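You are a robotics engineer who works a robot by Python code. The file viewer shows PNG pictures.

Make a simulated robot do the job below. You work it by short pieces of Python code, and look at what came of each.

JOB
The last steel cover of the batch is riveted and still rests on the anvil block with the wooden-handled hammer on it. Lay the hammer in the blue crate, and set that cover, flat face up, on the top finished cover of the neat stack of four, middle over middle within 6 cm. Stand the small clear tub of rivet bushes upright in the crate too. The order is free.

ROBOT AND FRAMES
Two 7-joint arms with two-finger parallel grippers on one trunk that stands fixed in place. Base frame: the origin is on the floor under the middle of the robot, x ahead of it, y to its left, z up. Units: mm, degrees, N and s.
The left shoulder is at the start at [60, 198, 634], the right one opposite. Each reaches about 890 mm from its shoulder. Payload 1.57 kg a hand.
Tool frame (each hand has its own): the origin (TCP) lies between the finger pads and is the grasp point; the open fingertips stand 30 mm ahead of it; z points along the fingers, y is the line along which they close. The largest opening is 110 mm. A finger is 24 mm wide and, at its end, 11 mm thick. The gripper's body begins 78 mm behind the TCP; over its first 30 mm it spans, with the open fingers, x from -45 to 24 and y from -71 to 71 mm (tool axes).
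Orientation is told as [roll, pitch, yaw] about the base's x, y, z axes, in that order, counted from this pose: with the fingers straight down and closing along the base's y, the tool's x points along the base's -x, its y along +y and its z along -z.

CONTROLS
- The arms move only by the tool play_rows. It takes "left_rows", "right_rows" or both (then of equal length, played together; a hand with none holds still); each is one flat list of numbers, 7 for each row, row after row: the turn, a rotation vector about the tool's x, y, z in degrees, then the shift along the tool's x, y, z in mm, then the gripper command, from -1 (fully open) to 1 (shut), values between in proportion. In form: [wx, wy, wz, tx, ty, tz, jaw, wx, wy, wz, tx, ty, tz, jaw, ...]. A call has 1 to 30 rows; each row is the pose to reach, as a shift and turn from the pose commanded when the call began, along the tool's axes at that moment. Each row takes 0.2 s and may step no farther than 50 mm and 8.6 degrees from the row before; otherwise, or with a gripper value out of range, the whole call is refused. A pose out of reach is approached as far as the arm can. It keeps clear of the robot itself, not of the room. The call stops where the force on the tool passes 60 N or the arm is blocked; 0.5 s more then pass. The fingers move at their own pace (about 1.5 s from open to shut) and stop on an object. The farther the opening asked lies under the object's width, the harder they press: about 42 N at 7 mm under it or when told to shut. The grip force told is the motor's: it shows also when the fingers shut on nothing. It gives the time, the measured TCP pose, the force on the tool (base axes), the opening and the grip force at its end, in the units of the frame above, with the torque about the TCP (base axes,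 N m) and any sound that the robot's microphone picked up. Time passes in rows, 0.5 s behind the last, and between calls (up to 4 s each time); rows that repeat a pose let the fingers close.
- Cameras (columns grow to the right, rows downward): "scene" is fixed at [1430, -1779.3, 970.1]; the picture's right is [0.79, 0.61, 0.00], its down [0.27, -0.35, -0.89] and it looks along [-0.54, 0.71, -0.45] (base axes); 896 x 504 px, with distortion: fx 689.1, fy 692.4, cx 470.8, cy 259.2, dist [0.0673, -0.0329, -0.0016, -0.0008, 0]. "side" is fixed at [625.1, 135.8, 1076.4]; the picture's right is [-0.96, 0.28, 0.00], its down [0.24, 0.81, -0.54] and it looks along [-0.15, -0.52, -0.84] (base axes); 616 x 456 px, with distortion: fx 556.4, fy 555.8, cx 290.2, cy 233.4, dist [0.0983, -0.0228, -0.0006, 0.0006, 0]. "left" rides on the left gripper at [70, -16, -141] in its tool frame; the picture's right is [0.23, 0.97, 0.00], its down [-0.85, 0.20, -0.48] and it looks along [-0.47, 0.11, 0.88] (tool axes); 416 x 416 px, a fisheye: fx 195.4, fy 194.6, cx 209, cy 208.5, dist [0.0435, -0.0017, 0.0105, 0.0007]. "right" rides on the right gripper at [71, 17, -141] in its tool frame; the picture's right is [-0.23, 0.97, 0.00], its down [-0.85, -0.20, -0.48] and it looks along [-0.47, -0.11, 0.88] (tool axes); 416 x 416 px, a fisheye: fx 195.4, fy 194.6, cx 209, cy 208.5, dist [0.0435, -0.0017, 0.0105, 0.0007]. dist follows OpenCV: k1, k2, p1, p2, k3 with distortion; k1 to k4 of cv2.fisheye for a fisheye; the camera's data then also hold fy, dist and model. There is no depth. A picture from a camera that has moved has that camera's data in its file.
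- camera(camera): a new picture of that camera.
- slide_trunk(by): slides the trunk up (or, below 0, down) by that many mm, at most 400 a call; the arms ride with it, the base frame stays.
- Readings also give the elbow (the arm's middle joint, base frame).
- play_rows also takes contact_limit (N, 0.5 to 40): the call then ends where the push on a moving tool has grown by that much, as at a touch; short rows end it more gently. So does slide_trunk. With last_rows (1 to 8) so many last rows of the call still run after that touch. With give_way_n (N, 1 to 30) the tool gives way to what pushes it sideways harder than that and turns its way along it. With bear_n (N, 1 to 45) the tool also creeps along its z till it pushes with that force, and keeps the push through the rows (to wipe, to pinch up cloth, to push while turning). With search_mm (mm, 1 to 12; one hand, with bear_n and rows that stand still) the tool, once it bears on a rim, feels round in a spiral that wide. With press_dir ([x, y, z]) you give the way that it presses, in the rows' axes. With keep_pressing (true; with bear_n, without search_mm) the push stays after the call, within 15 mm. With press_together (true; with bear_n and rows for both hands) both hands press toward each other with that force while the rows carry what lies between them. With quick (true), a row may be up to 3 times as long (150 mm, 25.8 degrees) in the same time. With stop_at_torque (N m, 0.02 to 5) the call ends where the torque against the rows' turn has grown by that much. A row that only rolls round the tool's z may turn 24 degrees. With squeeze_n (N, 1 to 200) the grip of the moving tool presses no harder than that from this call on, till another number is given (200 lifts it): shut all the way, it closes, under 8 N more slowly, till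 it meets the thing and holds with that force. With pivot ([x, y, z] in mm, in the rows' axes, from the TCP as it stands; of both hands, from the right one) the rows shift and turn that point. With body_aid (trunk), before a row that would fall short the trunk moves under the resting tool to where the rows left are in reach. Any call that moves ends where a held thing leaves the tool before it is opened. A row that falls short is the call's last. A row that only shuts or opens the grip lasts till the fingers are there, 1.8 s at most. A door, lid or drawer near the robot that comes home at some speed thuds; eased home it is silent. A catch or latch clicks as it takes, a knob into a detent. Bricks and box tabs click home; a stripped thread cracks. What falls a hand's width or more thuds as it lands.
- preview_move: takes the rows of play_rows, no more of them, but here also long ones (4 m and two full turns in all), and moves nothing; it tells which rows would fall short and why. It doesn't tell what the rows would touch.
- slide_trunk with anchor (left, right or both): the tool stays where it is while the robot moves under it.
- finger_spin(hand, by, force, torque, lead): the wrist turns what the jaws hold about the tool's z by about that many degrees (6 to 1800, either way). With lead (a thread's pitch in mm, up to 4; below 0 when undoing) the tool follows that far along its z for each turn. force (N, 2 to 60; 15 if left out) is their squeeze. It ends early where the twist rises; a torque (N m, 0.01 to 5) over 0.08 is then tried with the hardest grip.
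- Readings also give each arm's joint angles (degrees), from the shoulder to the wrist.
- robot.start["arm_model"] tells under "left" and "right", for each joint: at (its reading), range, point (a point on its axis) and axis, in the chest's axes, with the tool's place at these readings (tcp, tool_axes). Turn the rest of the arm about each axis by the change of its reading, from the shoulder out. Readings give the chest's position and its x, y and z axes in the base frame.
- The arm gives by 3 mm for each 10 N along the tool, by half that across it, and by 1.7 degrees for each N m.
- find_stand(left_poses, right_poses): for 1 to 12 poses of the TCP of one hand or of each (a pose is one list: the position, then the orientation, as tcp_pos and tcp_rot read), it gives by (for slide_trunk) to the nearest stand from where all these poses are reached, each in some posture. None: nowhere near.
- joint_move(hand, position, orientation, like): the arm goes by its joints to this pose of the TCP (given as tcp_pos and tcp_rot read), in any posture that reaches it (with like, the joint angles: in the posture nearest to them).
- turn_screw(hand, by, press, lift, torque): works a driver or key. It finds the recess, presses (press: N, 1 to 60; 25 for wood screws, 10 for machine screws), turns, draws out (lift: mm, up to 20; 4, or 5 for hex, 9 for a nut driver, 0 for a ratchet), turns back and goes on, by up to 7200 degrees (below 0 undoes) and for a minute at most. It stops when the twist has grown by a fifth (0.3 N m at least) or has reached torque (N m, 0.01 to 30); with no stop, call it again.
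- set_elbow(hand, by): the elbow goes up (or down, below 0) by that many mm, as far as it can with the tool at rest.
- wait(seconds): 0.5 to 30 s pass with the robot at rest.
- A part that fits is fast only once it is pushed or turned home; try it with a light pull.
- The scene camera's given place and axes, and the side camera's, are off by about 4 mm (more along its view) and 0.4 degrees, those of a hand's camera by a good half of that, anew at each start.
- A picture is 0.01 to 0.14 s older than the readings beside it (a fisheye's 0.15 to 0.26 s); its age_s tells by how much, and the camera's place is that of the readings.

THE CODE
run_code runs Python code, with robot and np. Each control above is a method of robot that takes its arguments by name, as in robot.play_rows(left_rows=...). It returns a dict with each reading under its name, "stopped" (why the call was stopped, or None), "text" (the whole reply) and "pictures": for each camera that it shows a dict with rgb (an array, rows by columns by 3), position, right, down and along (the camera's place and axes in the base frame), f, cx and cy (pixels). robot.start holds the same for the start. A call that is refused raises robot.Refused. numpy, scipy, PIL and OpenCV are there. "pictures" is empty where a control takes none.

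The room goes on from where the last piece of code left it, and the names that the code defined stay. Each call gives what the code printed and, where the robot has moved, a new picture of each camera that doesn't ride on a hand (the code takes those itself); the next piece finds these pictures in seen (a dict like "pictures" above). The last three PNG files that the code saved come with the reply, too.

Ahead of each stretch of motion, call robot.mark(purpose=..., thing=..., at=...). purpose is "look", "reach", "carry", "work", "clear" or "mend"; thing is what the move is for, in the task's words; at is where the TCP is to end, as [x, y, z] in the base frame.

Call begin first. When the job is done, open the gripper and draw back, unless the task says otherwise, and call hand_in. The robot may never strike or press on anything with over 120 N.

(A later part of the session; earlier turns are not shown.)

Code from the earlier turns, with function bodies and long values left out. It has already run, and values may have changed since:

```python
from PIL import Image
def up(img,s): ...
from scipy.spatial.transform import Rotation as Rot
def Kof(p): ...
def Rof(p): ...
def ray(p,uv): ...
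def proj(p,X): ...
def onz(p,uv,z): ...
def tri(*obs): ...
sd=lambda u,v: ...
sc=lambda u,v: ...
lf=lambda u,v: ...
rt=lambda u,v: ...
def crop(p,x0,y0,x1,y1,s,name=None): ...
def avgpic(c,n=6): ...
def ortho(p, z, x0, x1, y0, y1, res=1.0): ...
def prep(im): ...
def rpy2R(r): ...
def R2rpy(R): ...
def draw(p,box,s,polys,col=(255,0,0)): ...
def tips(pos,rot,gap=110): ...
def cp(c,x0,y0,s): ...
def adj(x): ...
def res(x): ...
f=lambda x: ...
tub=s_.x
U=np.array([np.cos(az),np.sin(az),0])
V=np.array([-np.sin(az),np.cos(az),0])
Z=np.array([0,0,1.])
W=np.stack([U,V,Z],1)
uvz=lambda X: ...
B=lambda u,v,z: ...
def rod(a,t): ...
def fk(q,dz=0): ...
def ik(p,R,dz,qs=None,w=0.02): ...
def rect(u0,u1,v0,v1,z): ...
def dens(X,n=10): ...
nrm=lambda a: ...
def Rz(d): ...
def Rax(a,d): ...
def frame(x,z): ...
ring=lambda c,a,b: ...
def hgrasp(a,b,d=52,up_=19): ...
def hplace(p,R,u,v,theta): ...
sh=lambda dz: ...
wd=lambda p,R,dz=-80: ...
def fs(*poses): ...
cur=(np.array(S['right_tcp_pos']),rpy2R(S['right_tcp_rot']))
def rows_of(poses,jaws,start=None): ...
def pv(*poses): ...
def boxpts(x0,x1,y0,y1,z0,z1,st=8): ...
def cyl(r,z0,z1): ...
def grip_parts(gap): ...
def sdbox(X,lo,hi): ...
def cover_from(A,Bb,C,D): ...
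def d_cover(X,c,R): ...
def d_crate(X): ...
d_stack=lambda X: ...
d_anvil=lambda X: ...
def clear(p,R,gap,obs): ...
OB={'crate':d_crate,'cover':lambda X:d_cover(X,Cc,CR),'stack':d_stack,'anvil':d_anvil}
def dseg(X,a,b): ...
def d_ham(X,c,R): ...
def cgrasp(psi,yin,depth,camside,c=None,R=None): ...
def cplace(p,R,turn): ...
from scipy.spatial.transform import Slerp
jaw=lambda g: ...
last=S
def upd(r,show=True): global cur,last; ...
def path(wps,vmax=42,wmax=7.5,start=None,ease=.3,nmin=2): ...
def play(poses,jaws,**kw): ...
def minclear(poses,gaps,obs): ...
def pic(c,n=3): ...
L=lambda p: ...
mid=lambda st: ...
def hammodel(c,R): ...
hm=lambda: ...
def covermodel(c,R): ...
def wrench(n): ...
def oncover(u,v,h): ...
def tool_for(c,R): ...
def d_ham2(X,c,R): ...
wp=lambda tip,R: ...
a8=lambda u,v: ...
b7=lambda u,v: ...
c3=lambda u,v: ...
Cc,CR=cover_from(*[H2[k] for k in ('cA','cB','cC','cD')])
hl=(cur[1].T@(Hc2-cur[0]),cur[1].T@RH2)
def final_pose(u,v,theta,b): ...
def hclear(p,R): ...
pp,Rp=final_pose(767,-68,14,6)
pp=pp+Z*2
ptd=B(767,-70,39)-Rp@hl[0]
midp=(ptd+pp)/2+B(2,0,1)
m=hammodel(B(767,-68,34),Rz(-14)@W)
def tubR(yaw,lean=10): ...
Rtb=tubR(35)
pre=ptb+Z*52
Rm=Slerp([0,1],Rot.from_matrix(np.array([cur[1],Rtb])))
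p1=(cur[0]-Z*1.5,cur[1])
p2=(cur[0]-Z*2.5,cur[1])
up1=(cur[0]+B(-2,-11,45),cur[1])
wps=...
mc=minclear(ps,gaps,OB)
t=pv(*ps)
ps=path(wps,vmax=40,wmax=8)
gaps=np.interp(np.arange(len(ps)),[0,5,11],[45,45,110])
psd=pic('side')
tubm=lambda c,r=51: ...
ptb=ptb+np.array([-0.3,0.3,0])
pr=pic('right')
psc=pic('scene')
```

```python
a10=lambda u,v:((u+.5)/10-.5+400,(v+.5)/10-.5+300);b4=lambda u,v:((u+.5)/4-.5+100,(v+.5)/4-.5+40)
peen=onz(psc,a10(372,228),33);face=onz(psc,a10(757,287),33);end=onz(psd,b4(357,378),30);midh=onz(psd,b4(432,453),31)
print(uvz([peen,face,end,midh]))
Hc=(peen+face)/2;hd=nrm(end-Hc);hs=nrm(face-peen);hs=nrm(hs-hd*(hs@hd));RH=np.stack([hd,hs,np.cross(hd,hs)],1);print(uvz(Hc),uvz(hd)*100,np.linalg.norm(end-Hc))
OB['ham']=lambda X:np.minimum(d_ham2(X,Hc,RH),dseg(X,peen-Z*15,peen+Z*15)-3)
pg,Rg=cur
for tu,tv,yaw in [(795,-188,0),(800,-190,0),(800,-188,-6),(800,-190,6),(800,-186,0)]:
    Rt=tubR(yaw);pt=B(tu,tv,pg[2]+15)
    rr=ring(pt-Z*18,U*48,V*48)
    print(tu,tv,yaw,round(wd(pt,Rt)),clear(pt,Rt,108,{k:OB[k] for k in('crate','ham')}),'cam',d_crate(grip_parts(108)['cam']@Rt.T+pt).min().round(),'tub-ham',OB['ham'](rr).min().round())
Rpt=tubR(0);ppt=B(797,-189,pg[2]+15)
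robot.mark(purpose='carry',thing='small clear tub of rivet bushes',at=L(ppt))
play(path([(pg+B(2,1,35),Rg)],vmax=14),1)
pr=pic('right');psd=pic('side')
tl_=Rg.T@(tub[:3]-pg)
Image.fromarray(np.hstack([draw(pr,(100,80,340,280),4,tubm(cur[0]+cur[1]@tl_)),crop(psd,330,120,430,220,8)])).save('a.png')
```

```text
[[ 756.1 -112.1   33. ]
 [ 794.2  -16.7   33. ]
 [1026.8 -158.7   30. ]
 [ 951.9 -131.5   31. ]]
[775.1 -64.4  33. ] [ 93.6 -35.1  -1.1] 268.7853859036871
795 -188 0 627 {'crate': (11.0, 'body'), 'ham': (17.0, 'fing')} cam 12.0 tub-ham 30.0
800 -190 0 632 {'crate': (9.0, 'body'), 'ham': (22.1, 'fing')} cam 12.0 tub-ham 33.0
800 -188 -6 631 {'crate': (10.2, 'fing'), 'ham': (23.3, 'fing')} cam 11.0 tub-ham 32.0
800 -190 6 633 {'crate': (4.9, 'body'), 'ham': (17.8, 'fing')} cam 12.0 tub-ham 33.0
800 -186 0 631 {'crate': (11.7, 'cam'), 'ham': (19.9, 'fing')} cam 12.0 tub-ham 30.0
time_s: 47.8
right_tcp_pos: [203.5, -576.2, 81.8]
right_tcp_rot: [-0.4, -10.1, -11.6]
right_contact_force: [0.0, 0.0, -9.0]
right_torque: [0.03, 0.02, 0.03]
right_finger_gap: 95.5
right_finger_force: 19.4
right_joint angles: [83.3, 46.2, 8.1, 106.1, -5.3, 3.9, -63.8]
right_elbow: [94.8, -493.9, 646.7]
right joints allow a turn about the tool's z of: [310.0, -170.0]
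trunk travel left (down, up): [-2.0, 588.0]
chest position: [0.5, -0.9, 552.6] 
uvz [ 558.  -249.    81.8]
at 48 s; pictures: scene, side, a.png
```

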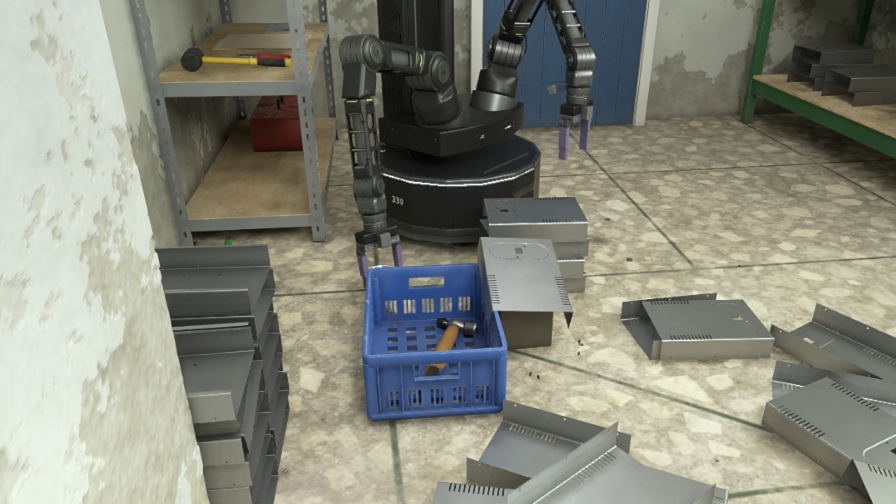

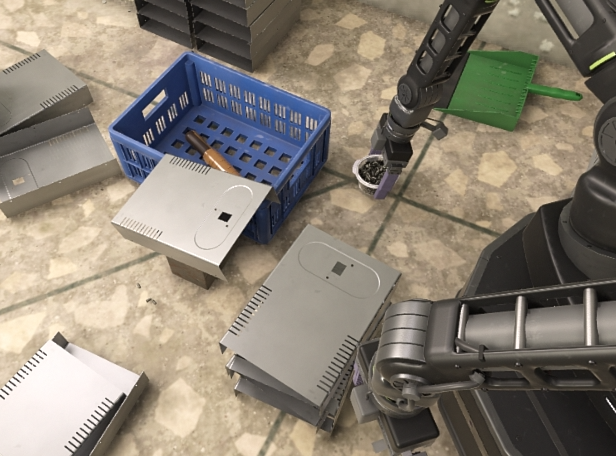

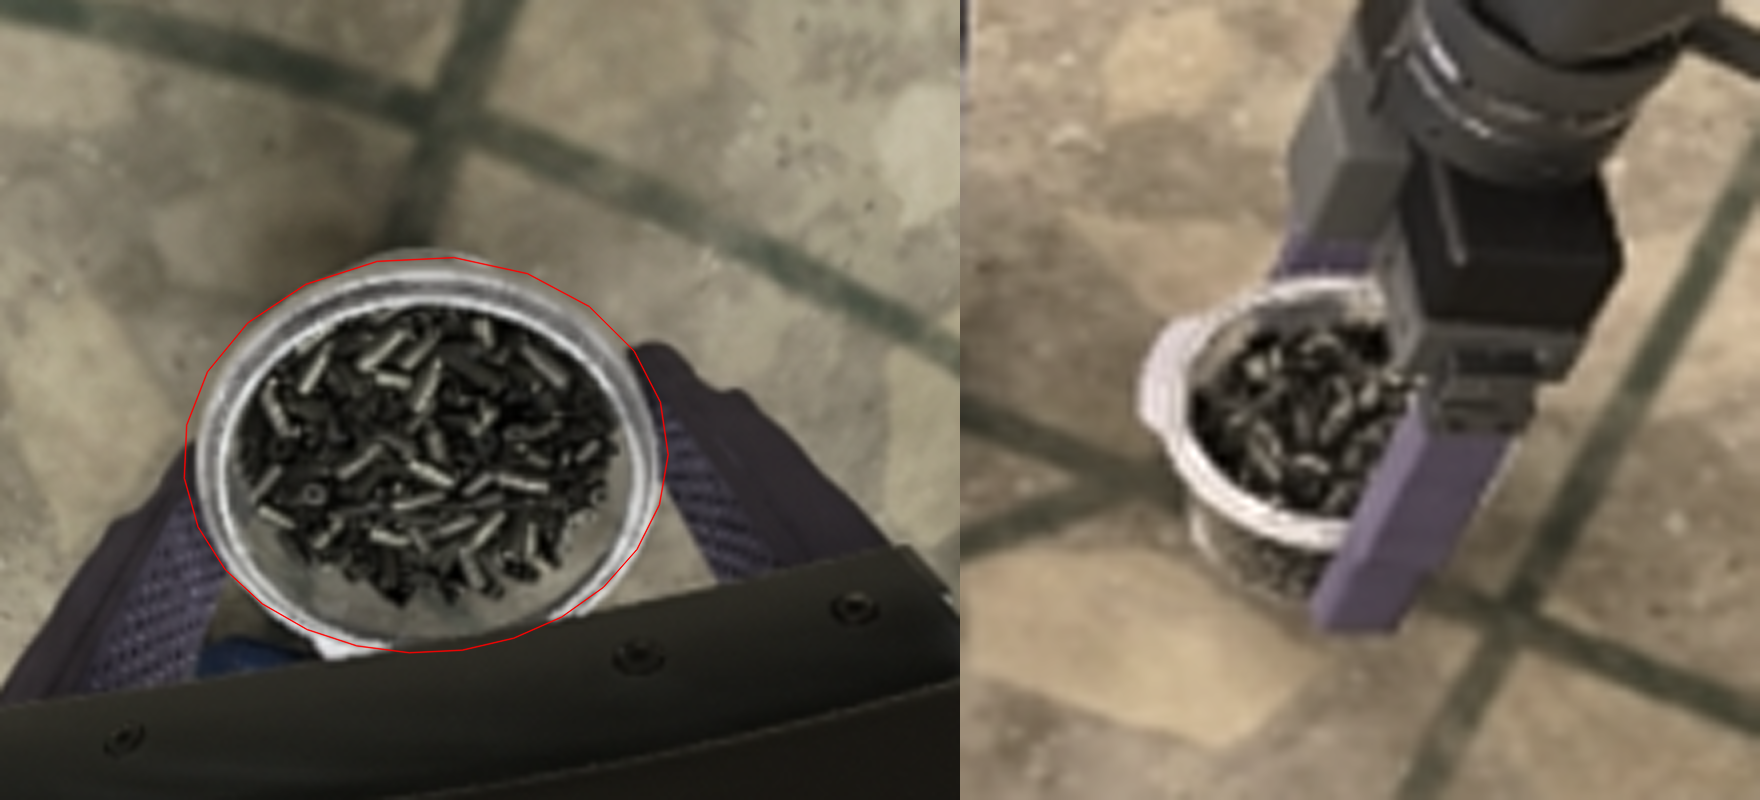

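```python
Rpt=tubR(-2);ppt=B(799,-183,pg[2]+15)
Rm=Slerp([0,1],Rot.from_matrix(np.array([cur[1],Rpt])))
above=ppt+B(0,1,22)
wps=[(B(578,-240,190),Rm(.25).as_matrix()),(B(650,-215,248),Rm(.55).as_matrix()),(B(755,-185,248),Rm(.9).as_matrix()),(B(797,-178,185),Rpt),(above,Rpt)]
ps=path(wps,vmax=28,wmax=6)
TP=np.vstack([ring(np.array([0,0,-3.]),U*57,V*57),ring(np.array([0,0,-48.]),U*40,V*40),ring(np.array([0,0,-48.]),U*20,V*20)])
mc=minclear(ps,96,OB);tc=min(d_crate(TP+p).min() for p,R in ps);t=pv(*(ps+[(ppt,Rpt)]));print(len(ps),mc,tc,t)
assert 'every row' in t and tc>15 and min(v[0] for v in mc.values())>10
robot.mark(purpose='carry',thing='small clear tub of rivet bushes',at=L(ppt))
play(ps,1,squeeze_n=28);print('err',uvz(cur[0]-above))
pr=pic('right');psd=pic('side');psc=pic('scene')
m=tubm(cur[0]+cur[1]@tl_)+tubm(ppt-Z*48,38)
Image.fromarray(np.hstack([draw(psc,(350,220,530,420),4,m),draw(psd,(130,50,350,250),4,m)])).save('b.png')
Image.fromarray(draw(pr,(0,0,416,300),3,m)).save('a.png')
```

```text
21 {'crate': (16.7, 'body', 20), 'cover': (110.8, 'body', 18), 'stack': (189.0, 'cam', 20), 'anvil': (132.8, 'body', 18), 'ham': (27.5, 'fing', 20)} 27.791790255347173 every row is in reach
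time_s: 52.4
right_tcp_pos: [420.0, -703.2, 88.6]
right_tcp_rot: [0.1, -10.2, -48.2]
right_contact_force: [-0.8, -0.1, -9.7]
right_torque: [0.05, 0.01, 0.01]
right_finger_gap: 91.4
right_finger_force: 21.9
right_joint angles: [53.0, 70.4, -11.5, 47.0, 1.6, 36.0, -8.5]
right_elbow: [235.8, -452.5, 535.7]
right joints allow a turn about the tool's z of: [200.0, -180.0]
trunk travel left (down, up): [-2.0, 588.0]
chest position: [0.9, -1.0, 552.6] 
uvz [ 799.2 -179.4   88.6]
err [0.2 2.6 3.3]
at 52 s; pictures: scene, side, b.png, a.png
```

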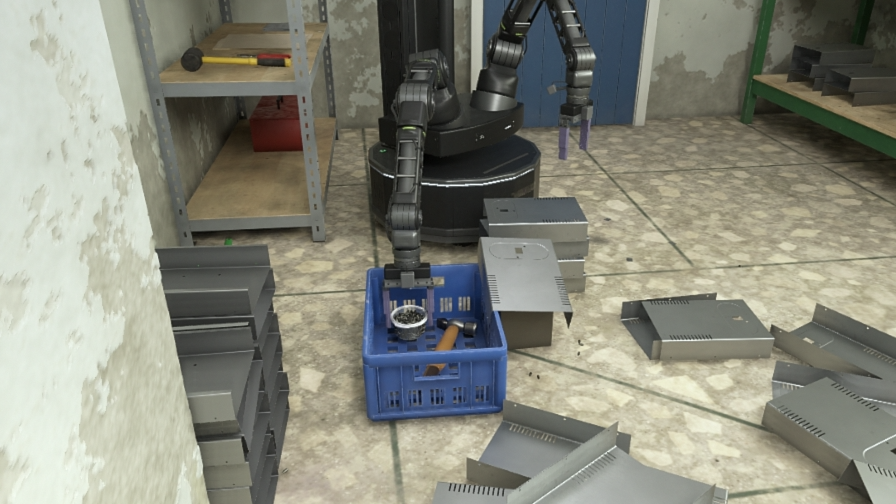

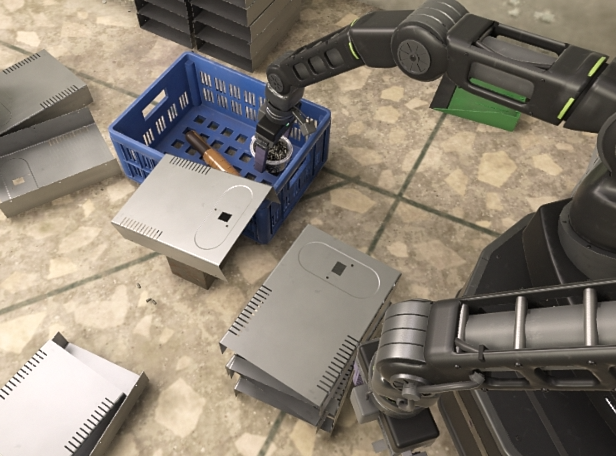

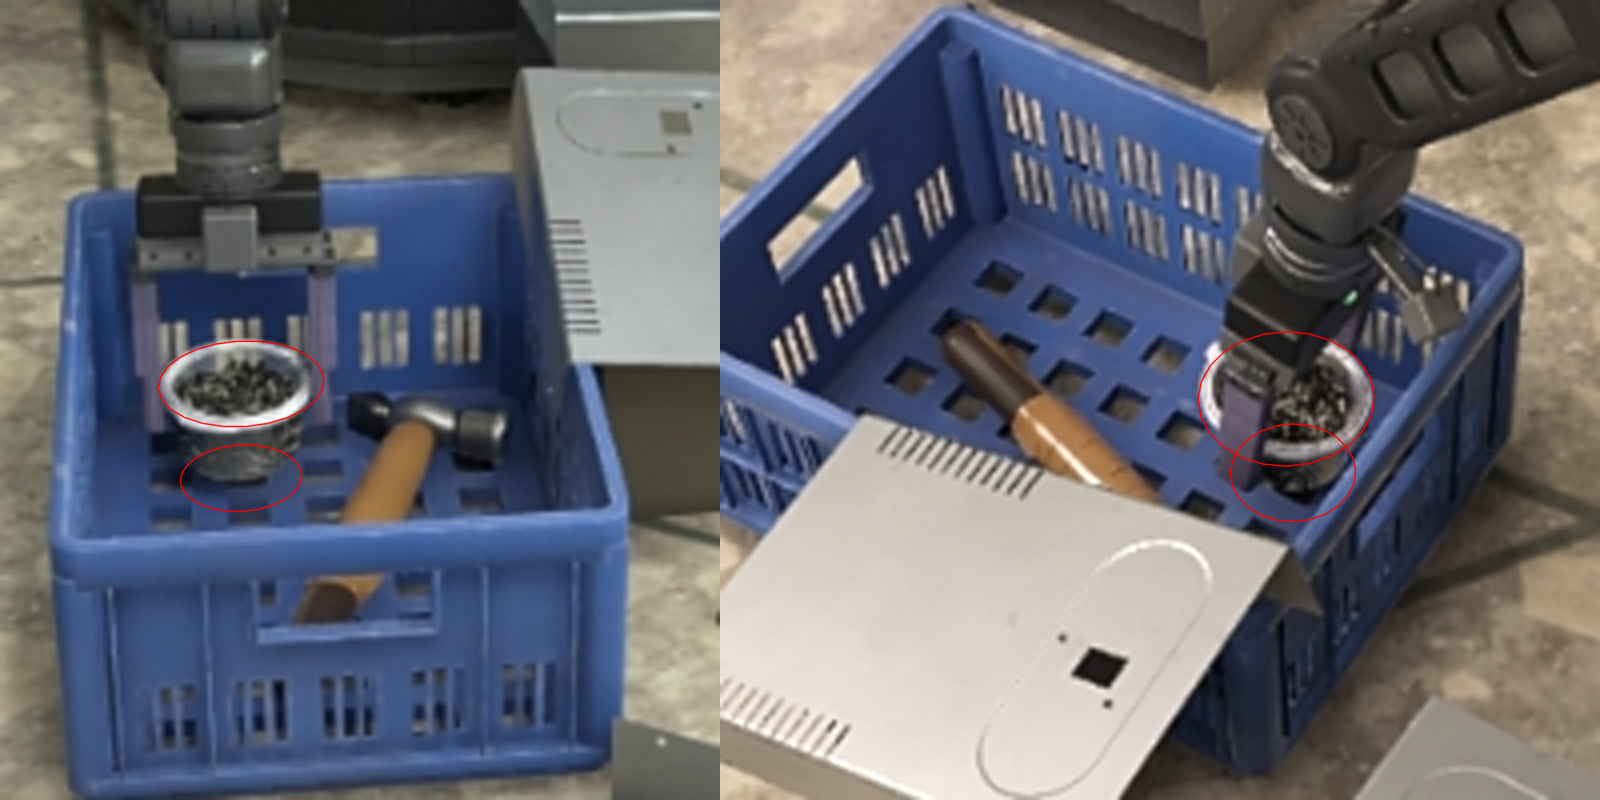

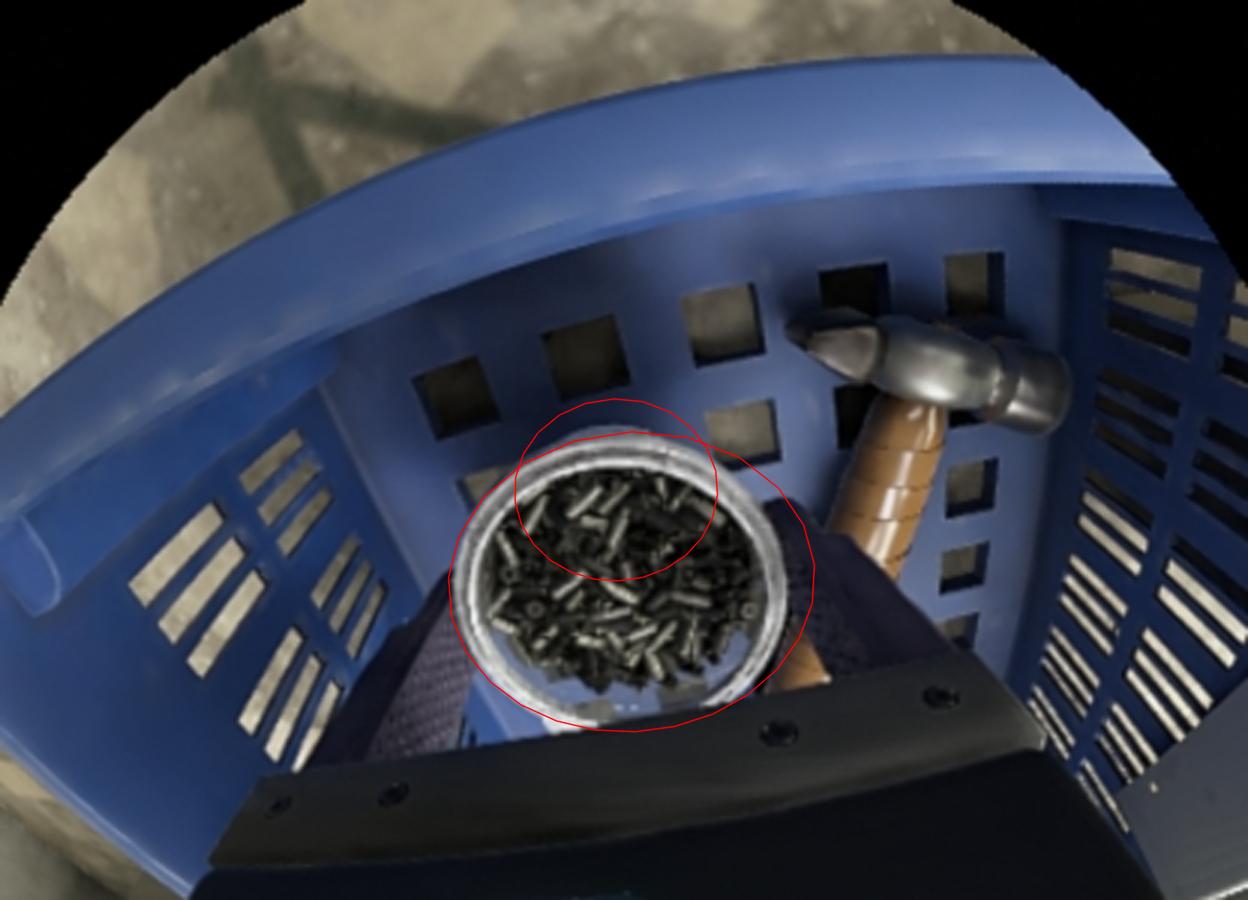

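```python
tgt=ppt+B(0,0,-3)
play(path([(tgt,Rpt)],vmax=6),1,squeeze_n=17,contact_limit=8);print('err',uvz(cur[0]-ppt))
pr=pic('right');psd=pic('side');psc=pic('scene')
m=tubm(cur[0]+cur[1]@tl_)+tubm(ppt-Z*48,38)
Image.fromarray(np.hstack([draw(psc,(350,220,530,420),4,m),draw(psd,(130,50,350,250),4,m)])).save('b.png')
Image.fromarray(draw(pr,(0,0,416,300),3,m)).save('a.png')
```

```text
time_s: 54.7
right_tcp_pos: [416.1, -706.4, 61.5]
right_tcp_rot: [0.1, -10.0, -48.5]
right_contact_force: [1.0, -0.7, -8.0]
right_torque: [0.03, 0.0, -0.02]
right_finger_gap: 92.2
right_finger_force: 19.0
right_joint angles: [54.5, 76.6, -11.3, 39.0, 1.9, 37.9, -8.5]
right_elbow: [230.0, -449.8, 500.7]
right joints allow a turn about the tool's z of: [190.0, -180.0]
trunk travel left (down, up): [-2.0, 588.0]
chest position: [0.9, -1.0, 552.6]
stopped in row 8 (right hand): the force on the tool changed by as much as was asked; the commanded pose now lies on the row's line, as far along as the tool got 
uvz [ 798.8 -184.4   61.5]
err [-0.2 -1.4 -1.8]
at 55 s; pictures: scene, side, b.png, a.png
```

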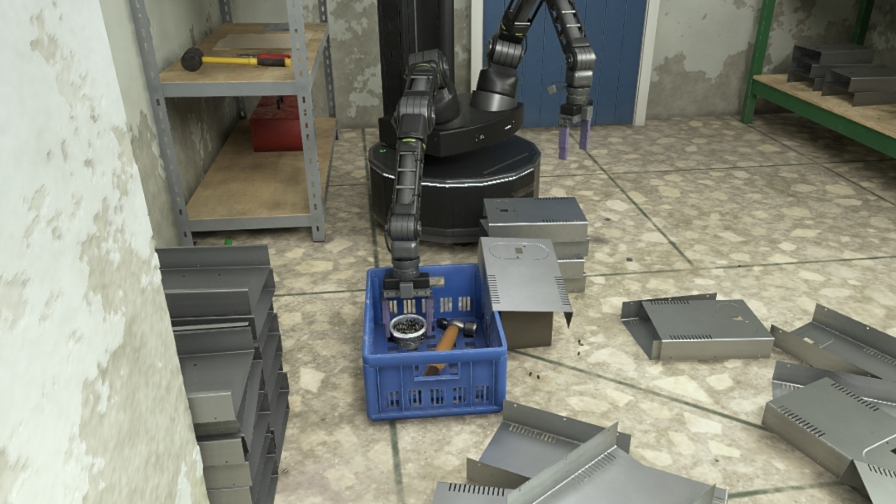

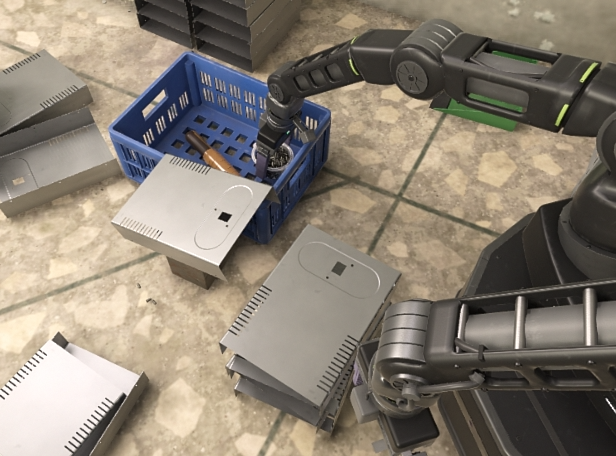

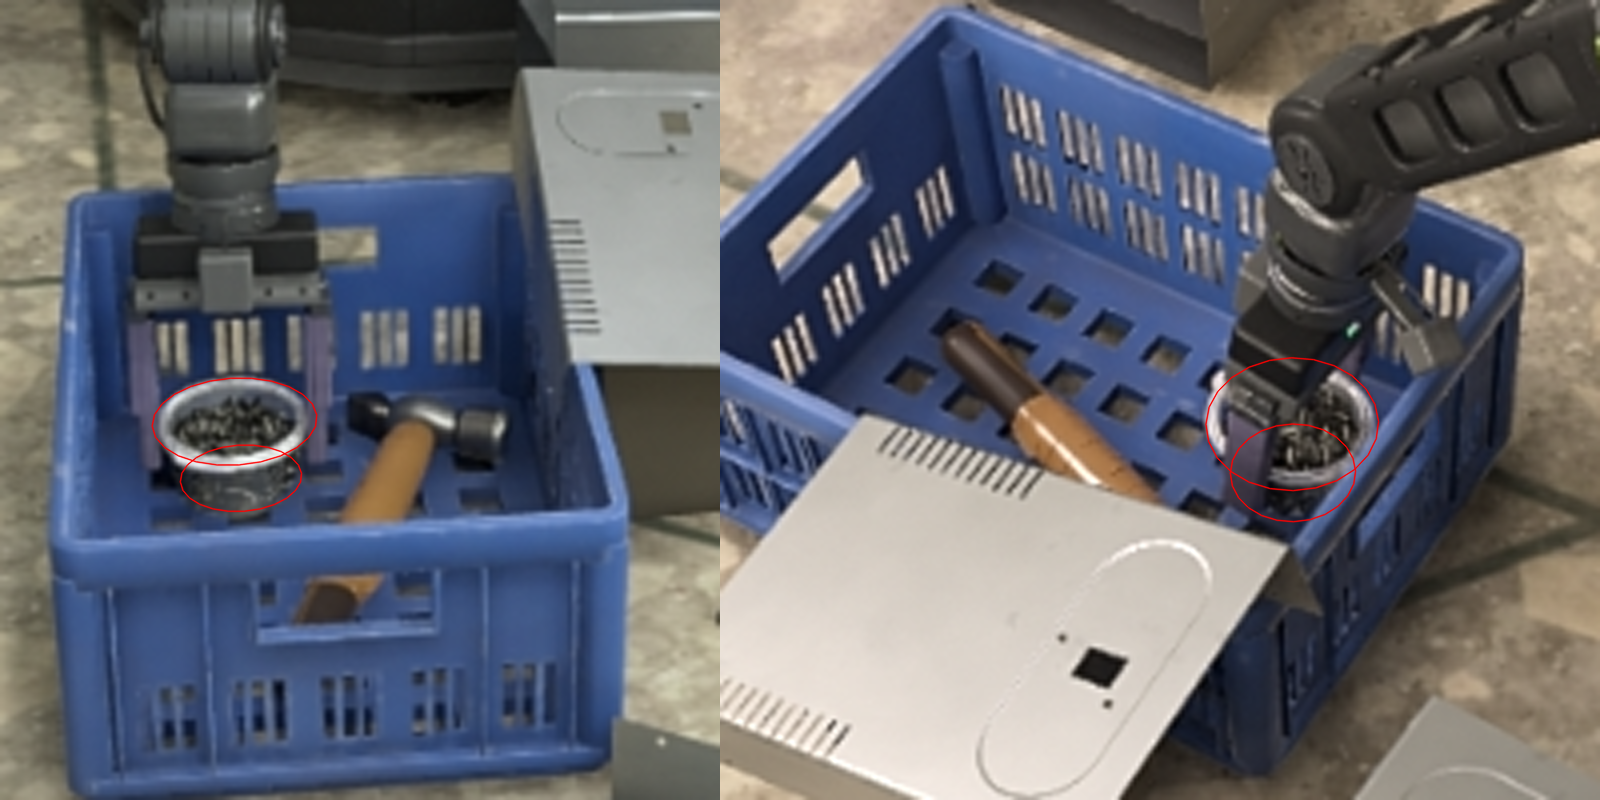

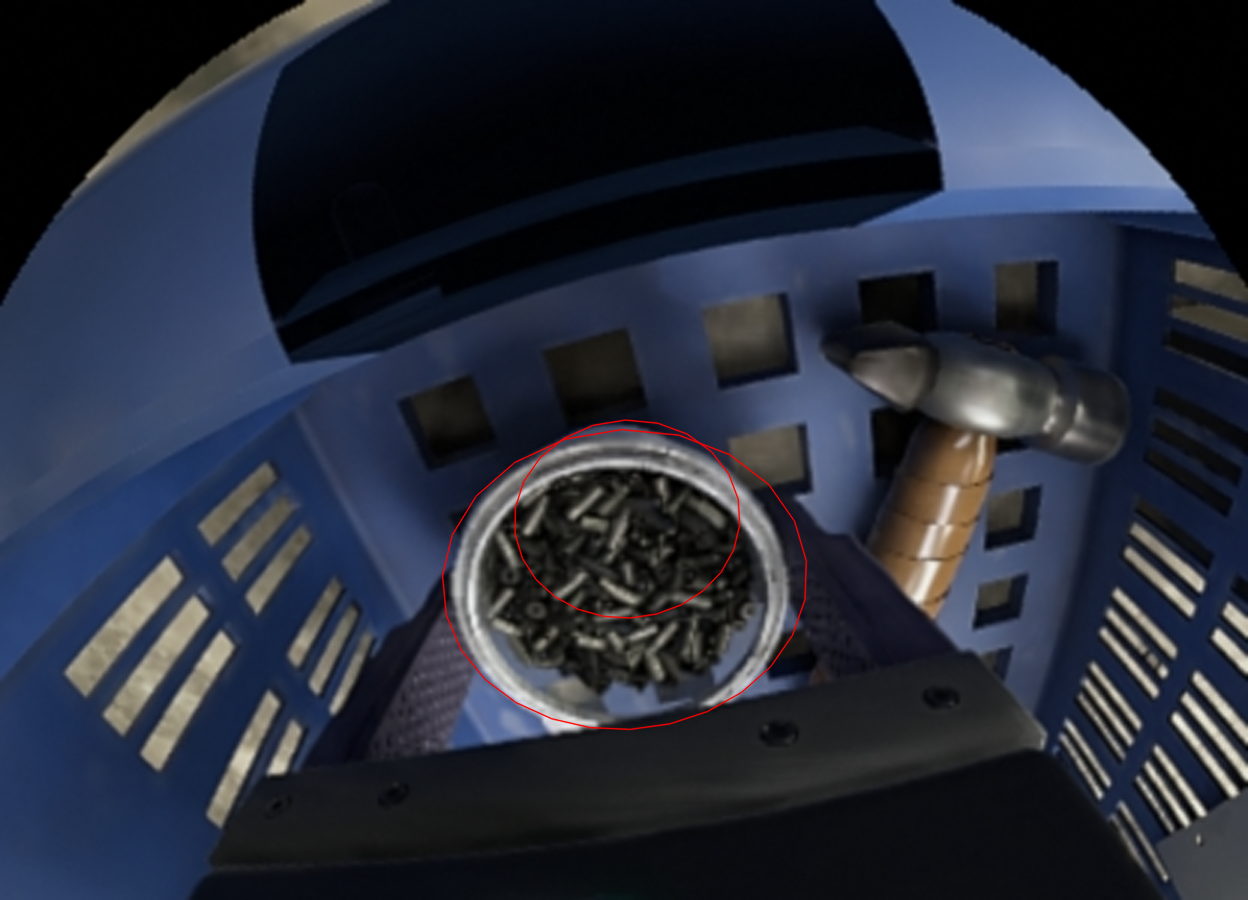

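```python
robot.mark(purpose='clear',thing='small clear tub of rivet bushes',at=L(cur[0]+Z*60))
play([cur],-1)
pr=pic('right');psd=pic('side');psc=pic('scene')
tubc=cur[0]-Z*3.5
m=tubm(tubc)+covermodel(Cc,CR)
Image.fromarray(np.hstack([draw(psc,(350,220,590,420),4,m),draw(psd,(100,90,320,290),4,m)])).save('b.png')
Image.fromarray(draw(pr,(100,80,340,280),4,tubm(tubc))).save('a.png')
OB['tub']=lambda X:np.maximum(np.linalg.norm((X-tubc)[:,:2],axis=1)-51,X[:,2]-tubc[2])
OC={k:OB[k] for k in('crate','cover','stack','anvil')}
for psi,yin,dep in [(25,-68,50),(30,-68,48),(35,-67,45),(40,-66,42)]:
    p,R=cgrasp(psi,yin,dep,-1)
    print(psi,uvz(p),'com',(Cc-CR[:,2]*10-p)@R,minclear([(p-R[:,2]*s,R) for s in range(0,110,10)],26,OC))
    for dz in (-80,):
        q1,e1=ik(p-R[:,2]*100,R,dz,np.array([75,55,10,115,110,55,60.]));q,e=ik(p,R,dz,q1);print('  dz',dz,q1,round(e1,1),q,round(e,1))
        for turn in (55,70):
            p2,R2=cplace(p,R,turn);q2,e2=ik(p2,R2,dz,q);q3,e3=ik(p2-R2[:,2]*100,R2,dz,q2);print('     ',turn,p2,q2,round(e2,1),q3,round(e3,1),fk(q3,dz)[2][[3,5]].tolist())
```

```text
time_s: 55.2
right_tcp_pos: [418.2, -706.6, 61.7]
right_tcp_rot: [0.1, -10.0, -48.5]
right_contact_force: [0.5, -0.1, -0.3]
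right_mean force: [-0.44, 0.51, -2.09]
right_torque: [0.0, -0.01, -0.02]
right_finger_gap: 109.9
right_finger_force: 0.0
right_joint angles: [54.6, 77.2, -11.3, 37.9, 1.9, 38.5, -8.5]
right_elbow: [233.6, -450.6, 496.3]
right joints allow a turn about the tool's z of: [190.0, -180.0]
trunk travel left (down, up): [-2.0, 588.0]
chest position: [0.7, -0.7, 552.7] 
uvz [ 800.4 -183.    61.7]
25 [724.7  52.9 220.1] com [ -5.    9.5 100.2] {'crate': (31.5, 'fing', 0), 'cover': (9.3, 'fing', 1), 'stack': (8.7, 'body', 1), 'anvil': (4.3, 'fing', 0)}
  dz -80 [ 79.8  56.1  22.1 128.6 141.2  73.7  56.3] 0.0 [ 72.   62.6  25.4 110.1 147.1  63.   58.4] 0.0
      55 [ 392.  -294.4  281.3] [ 70.1  53.8   2.6 121.2  78.4  78.   78.4] 0.0 [ 92.1  52.2   9.5 117.3  58.5  78.   86.5] 0.0 [[57.37696637895099, -503.24713947351796, 614.2105097604831], [105.90788952416885, -483.75719441635067, 281.39678343024036]]
      70 [ 410.2 -313.3  281.3] [ 69.5  54.9   7.2 106.1  62.1  78.   96.8] 0.0 [ 95.8  58.5  26.5  98.   38.4  78.  111.3] 0.0 [[48.49074206793028, -507.43604195463155, 583.9416171631747], [182.76789152693178, -570.2128523213764, 281.4026009680187]]
30 [721.1  55.8 220.8] com [  8.1   9.5 102. ] {'crate': (32.4, 'fing', 1), 'cover': (8.4, 'fing', 0), 'stack': (12.7, 'body', 1), 'anvil': (5.8, 'fing', 0)}
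  dz -80 [ 81.2  54.1  20.4 127.  133.6  69.4  61.9] 0.0 [ 72.5  61.4  23.9 109.4 140.2  59.9  63.7] 0.0
      55 [ 387.9 -292.2  281.3] [ 69.4  53.5   2.4 118.6  73.4  78.   82.4] 0.0 [ 92.7  52.6  12.4 113.2  53.   78.   92.1] 0.0 [[55.891452483234374, -503.6041765811982, 612.2577837206719], [119.36221699825832, -505.6836766375581, 281.39897567416324]]
      70 [ 405.6 -312.2  281.3] [ 71.3  55.8  10.4 102.8  55.3  78.  101.5] 0.0 [100.6  63.7  36.7  93.   26.4  78.  121.1] 0.0 [[28.78910622183763, -507.39509173468906, 559.2900105761063], [201.42556738700765, -587.8963511427025, 281.4091634898185]]
35 [716.4  58.6 221.6] com [ 22.    9.5 103.2] {'crate': (33.8, 'fing', 1), 'cover': (8.1, 'fing', 0), 'stack': (15.8, 'body', 2), 'anvil': (10.2, 'fing', 0)}
  dz -80 [ 82.2  52.5  18.9 124.8 125.5  65.9  68.1] 0.0 [ 73.   60.4  22.6 108.3 132.8  57.4  69.5] 0.0
      55 [ 382.8 -290.1  281.3] [ 69.3  53.5   2.8 115.9  68.   78.   86.2] 0.0 [ 94.4  53.7  16.5 109.1  46.5  78.   98.1] 0.0 [[50.714961621041404, -504.40485087406597, 607.1370416598512], [133.9164364398072, -526.1842039029963, 281.4010569748233]]
      70 [ 400.2 -311.5  281.3] [ 74.1  57.3  14.9  99.5  47.6  78.  106.6] 0.0 [111.1  78.8  59.3  88.5   0.7  78.  141.4] 2.3 [[-20.376541948099305, -491.69910722494063, 492.0210724292103], [219.65791331888414, -602.0013442315583, 282.9307359772048]]
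40 [711.8  60.9 222.5] com [ 35.6   9.5 103.1] {'crate': (35.2, 'fing', 0), 'cover': (7.5, 'fing', 0), 'stack': (19.1, 'body', 0), 'anvil': (15.3, 'fing', 0)}
  dz -80 [ 82.6  51.4  17.2 121.9 117.2  63.7  75.2] 0.0 [ 73.2  59.7  21.1 106.7 124.9  55.6  76. ] 0.0
      55 [ 377.9 -288.6  281.3] [ 69.8  53.6   4.1 113.1  62.3  78.   90.3] 0.0 [ 96.9  55.7  22.2 104.8  39.   78.  105. ] 0.0 [[41.501592688388456, -505.44759744165594, 597.665795784559], [150.47384270501, -545.5013643537862, 281.4034750027049]]
      70 [ 395.  -311.4  281.3] [ 77.8  59.5  21.3  96.1  38.6  78.  112.8] 0.0 [109.2  76.9  58.8  88.4   0.1  78.  141.9] 17.7 [[-9.9365743589746, -496.07639560991043, 500.578937141577], [232.49052176289626, -603.8537816868209, 292.93735666251985]]
at 55 s; pictures: scene, side, b.png, a.png
```

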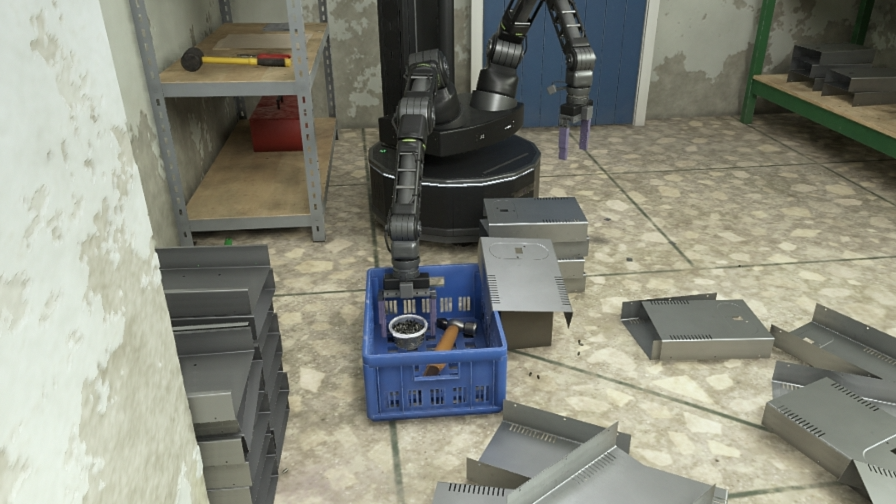

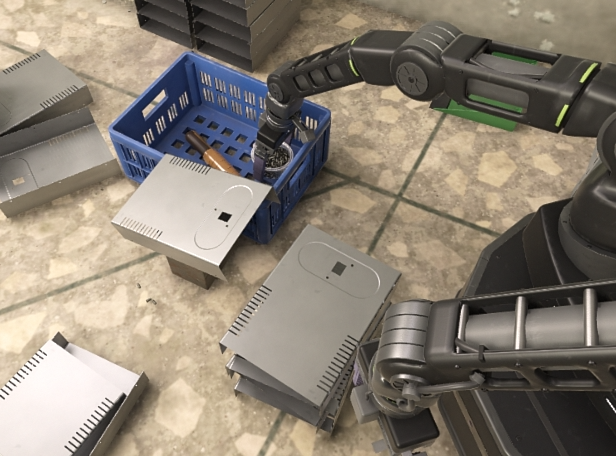

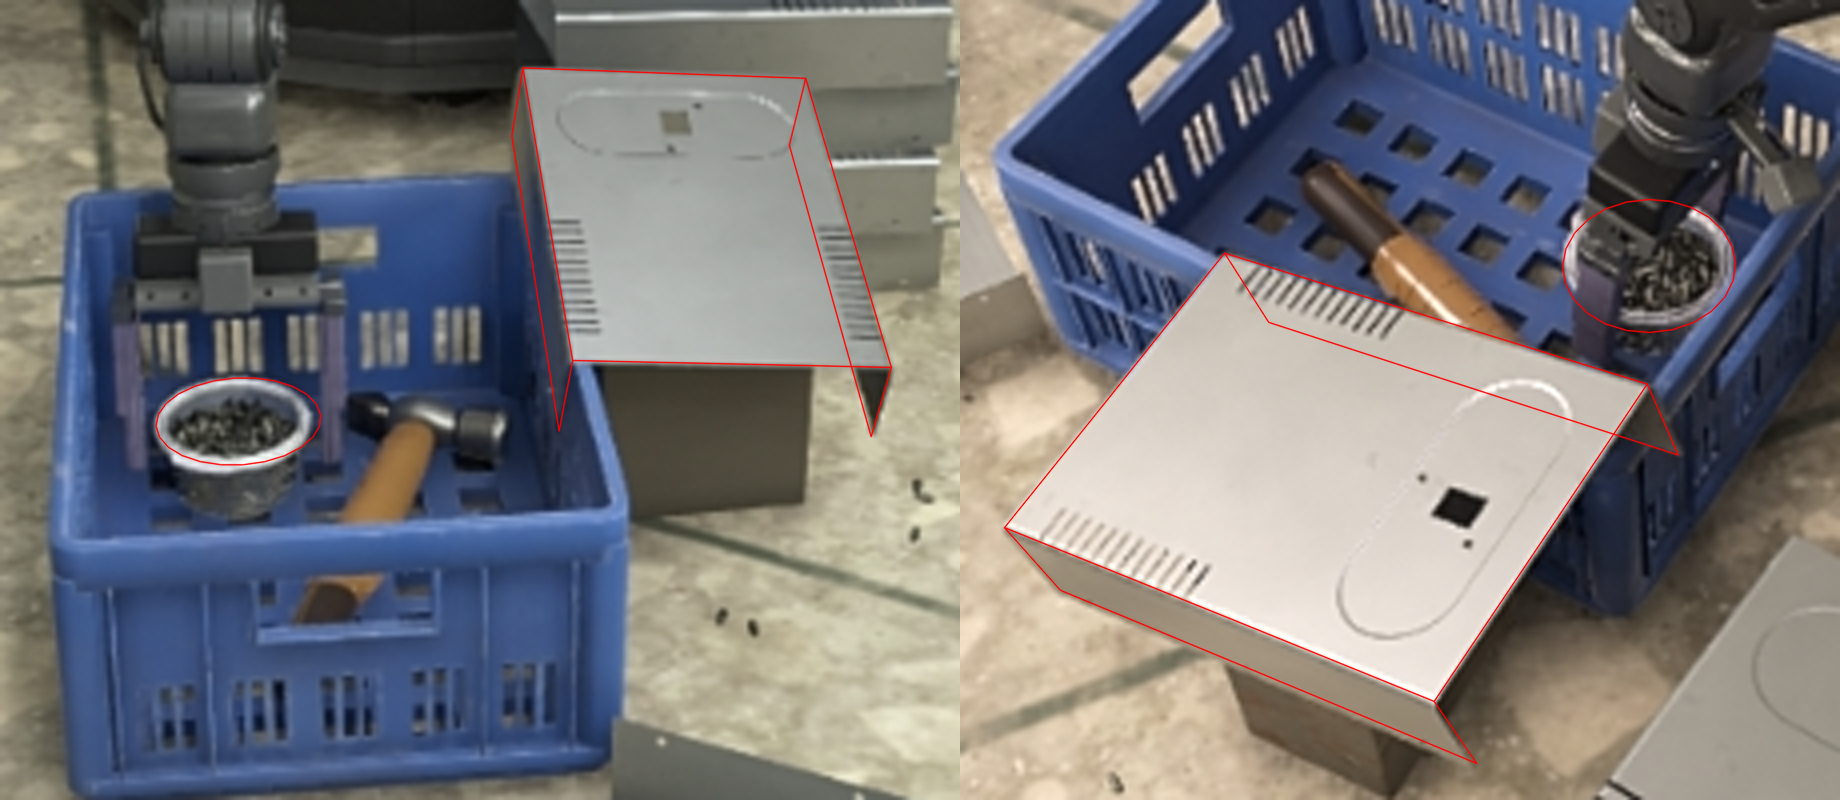

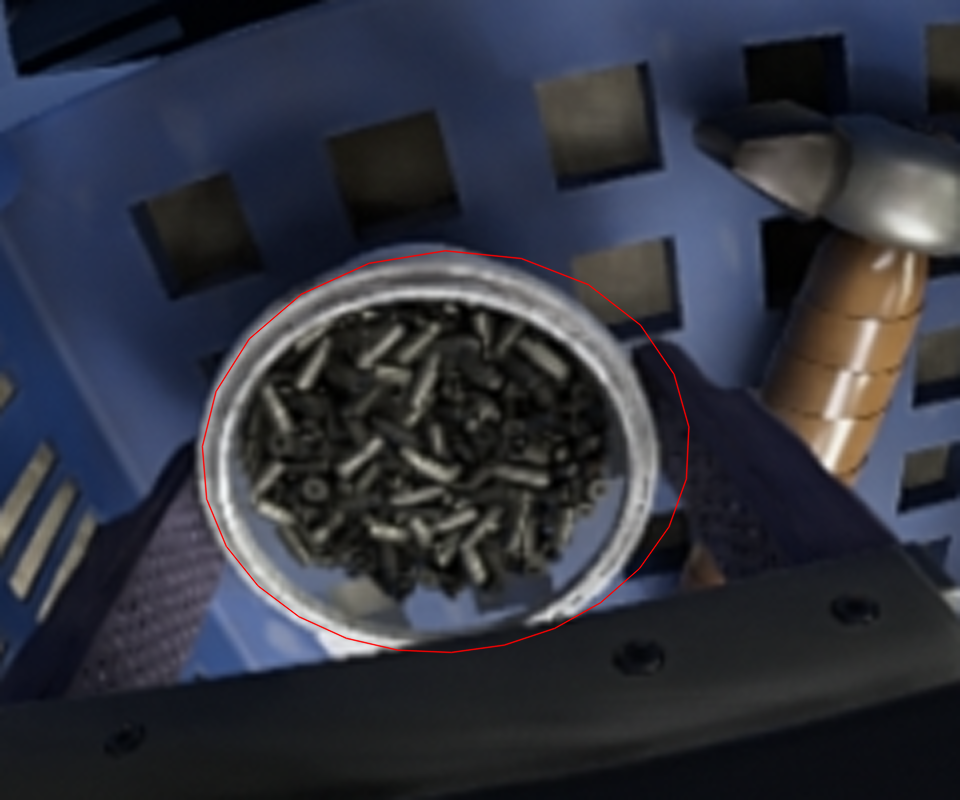

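```python
pr=pic('right');Image.fromarray(draw(pr,(100,80,340,280),4,tubm(tubc))).save('a.png')
pc_,Rcg=cgrasp(35,-67,45,-1);pre=pc_-Rcg[:,2]*100
Rm=Slerp([0,1],Rot.from_matrix(np.array([cur[1],Rcg])));print(np.degrees(Rot.from_matrix(Rcg@cur[1].T).magnitude()))
wps=[(cur[0]+B(-2,0,45),cur[1]),(B(790,-170,185),Rm(.06).as_matrix()),(B(735,-125,255),Rm(.38).as_matrix()),(B(655,-50,265),Rm(.8).as_matrix()),(pre,Rcg)]
ps=path(wps,vmax=40,wmax=7.5);gaps=np.interp(np.arange(len(ps)),[0,4,12],[110,110,26])
q=np.array(last['right_joint angles'])
for p,R in ps:
    q,e=ik(p,R,-82,q);print(uvz(p),q,round(e,1))
print(len(ps),minclear(ps,np.interp(np.arange(len(ps)),[0,7,15],[110,110,26]),OB));print(pv(*(ps+[(pc_,Rcg)])))
def cpose(p,R,c,R2): D=R2@CR.T;return c+D@(p-Cc),D@R
for turn in (45,55,65):
    pp,Rp=cplace(pc_,Rcg,turn)
    seq=ps[2::2]+[(pc_,Rcg),(pc_+Z*30,Rcg),cpose(pc_,Rcg,B(805,99,285),W),cpose(pc_,Rcg,B(700,150,310),Rz(turn*.5)@W),(pp+Z*25,Rp),(pp,Rp),(pp-Rp[:,2]*95,Rp)]
    print(turn,len(seq),pv(*seq))
```

```text
130.82533320638888
[ 800.2 -183.    70.6] [ 54.   74.8 -11.4  41.2   1.8  37.6  -8.3] 0.0
[ 799.2 -183.    92.3] [ 53.1  70.  -11.6  47.1   1.7  36.7  -8.3] 0.0
[ 797.1 -181.8  126.6] [ 51.2  62.5 -12.1  56.5   0.9  33.8  -9. ] 0.0
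[ 793.5 -175.5  164.2] [ 48.5  54.8 -13.   66.3  -0.7  30.1  -9.7] 0.0
[ 787.5 -167.   193.4] [ 45.3  48.  -14.4  76.1  -3.3  23.9 -11. ] 0.0
[ 780.  -159.9  211.1] [ 42.2  43.2 -16.3  85.   -6.4  16.  -12.7] 0.0
[ 770.7 -152.5  226.3] [ 38.3  39.2 -19.4  93.1  -9.3   8.  -14.3] 0.0
[ 760.4 -144.8  238.7] [ 33.6  36.4 -23.7 100.5 -11.4  -0.1 -16.3] 0.0
[ 749.6 -136.7  247.9] [ 28.7  34.8 -28.5 107.  -12.   -8.5 -19.7] 0.0
[ 739.  -128.4  253.7] [ 24.8  34.1 -32.1 112.6 -11.9 -17.  -24.1] 0.0
[ 728.8 -119.8  256.4] [ 22.4  34.4 -34.4 117.3 -12.1 -25.7 -28.7] 0.0
[ 717.7 -111.1  258.6] [ 21.   35.1 -36.  121.5 -12.8 -34.4 -33.2] 0.0
[ 706.  -102.1  260.4] [ 20.2  36.4 -37.  125.2 -13.8 -43.2 -37.5] 0.0
[694.2 -92.8 262. ] [ 19.9  38.1 -37.8 128.1 -15.2 -51.8 -41.7] 0.0
[682.7 -83.1 263.3] [ 20.   40.4 -38.4 130.4 -16.8 -60.1 -46. ] 0.0
[672.1 -72.9 264.2] [ 20.3  43.1 -38.9 131.9 -18.5 -68.  -50.3] 0.0
[662.8 -62.1 264.8] [ 20.6  46.2 -39.3 132.6 -20.4 -75.3 -54.6] 0.0
[655.3 -50.7 265. ] [ 32.1  43.7 -28.5 132.4 -25.7 -78.  -67.5] 0.0
[649.4 -38.  263.1] [ 46.4  42.8 -15.2 131.4 -32.7 -78.  -80.9] 0.0
[644.2 -23.9 258. ] [ 55.2  44.7  -7.1 129.6 -39.  -78.  -90.5] 0.0
[640.3 -10.3 251.8] [ 59.4  47.3  -3.3 127.4 -44.  -78.  -97.1] 0.0
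[638.3  -1.5 247.5] [  60.8   49.    -2.1  125.8  -47.   -78.  -100.4] 0.0
[637.6   2.2 245.8] [  61.1   49.7   -1.8  125.1  -48.1  -78.  -101.7] 0.0
23 {'crate': (14.6, 'fing', 0), 'cover': (13.6, 'fing', 21), 'stack': (51.5, 'fing', 22), 'anvil': (94.1, 'fing', 22), 'ham': (19.8, 'fing', 0), 'tub': (4.0, 'fing', 0)}
every row is in reach
45 18 every row is in reach
55 18 every row is in reach
65 18 right hand would fall short: row 16, 17, 18 (row 16: joint 5, 6 at its end (1 is at the shoulder); short by 50.0 mm and 118.0 degrees; another posture of the arm reaches the last pose; with body_aid the robot looks for a place from which the rows are in reach)
at 55 s; pictures: scene, side, a.png
```

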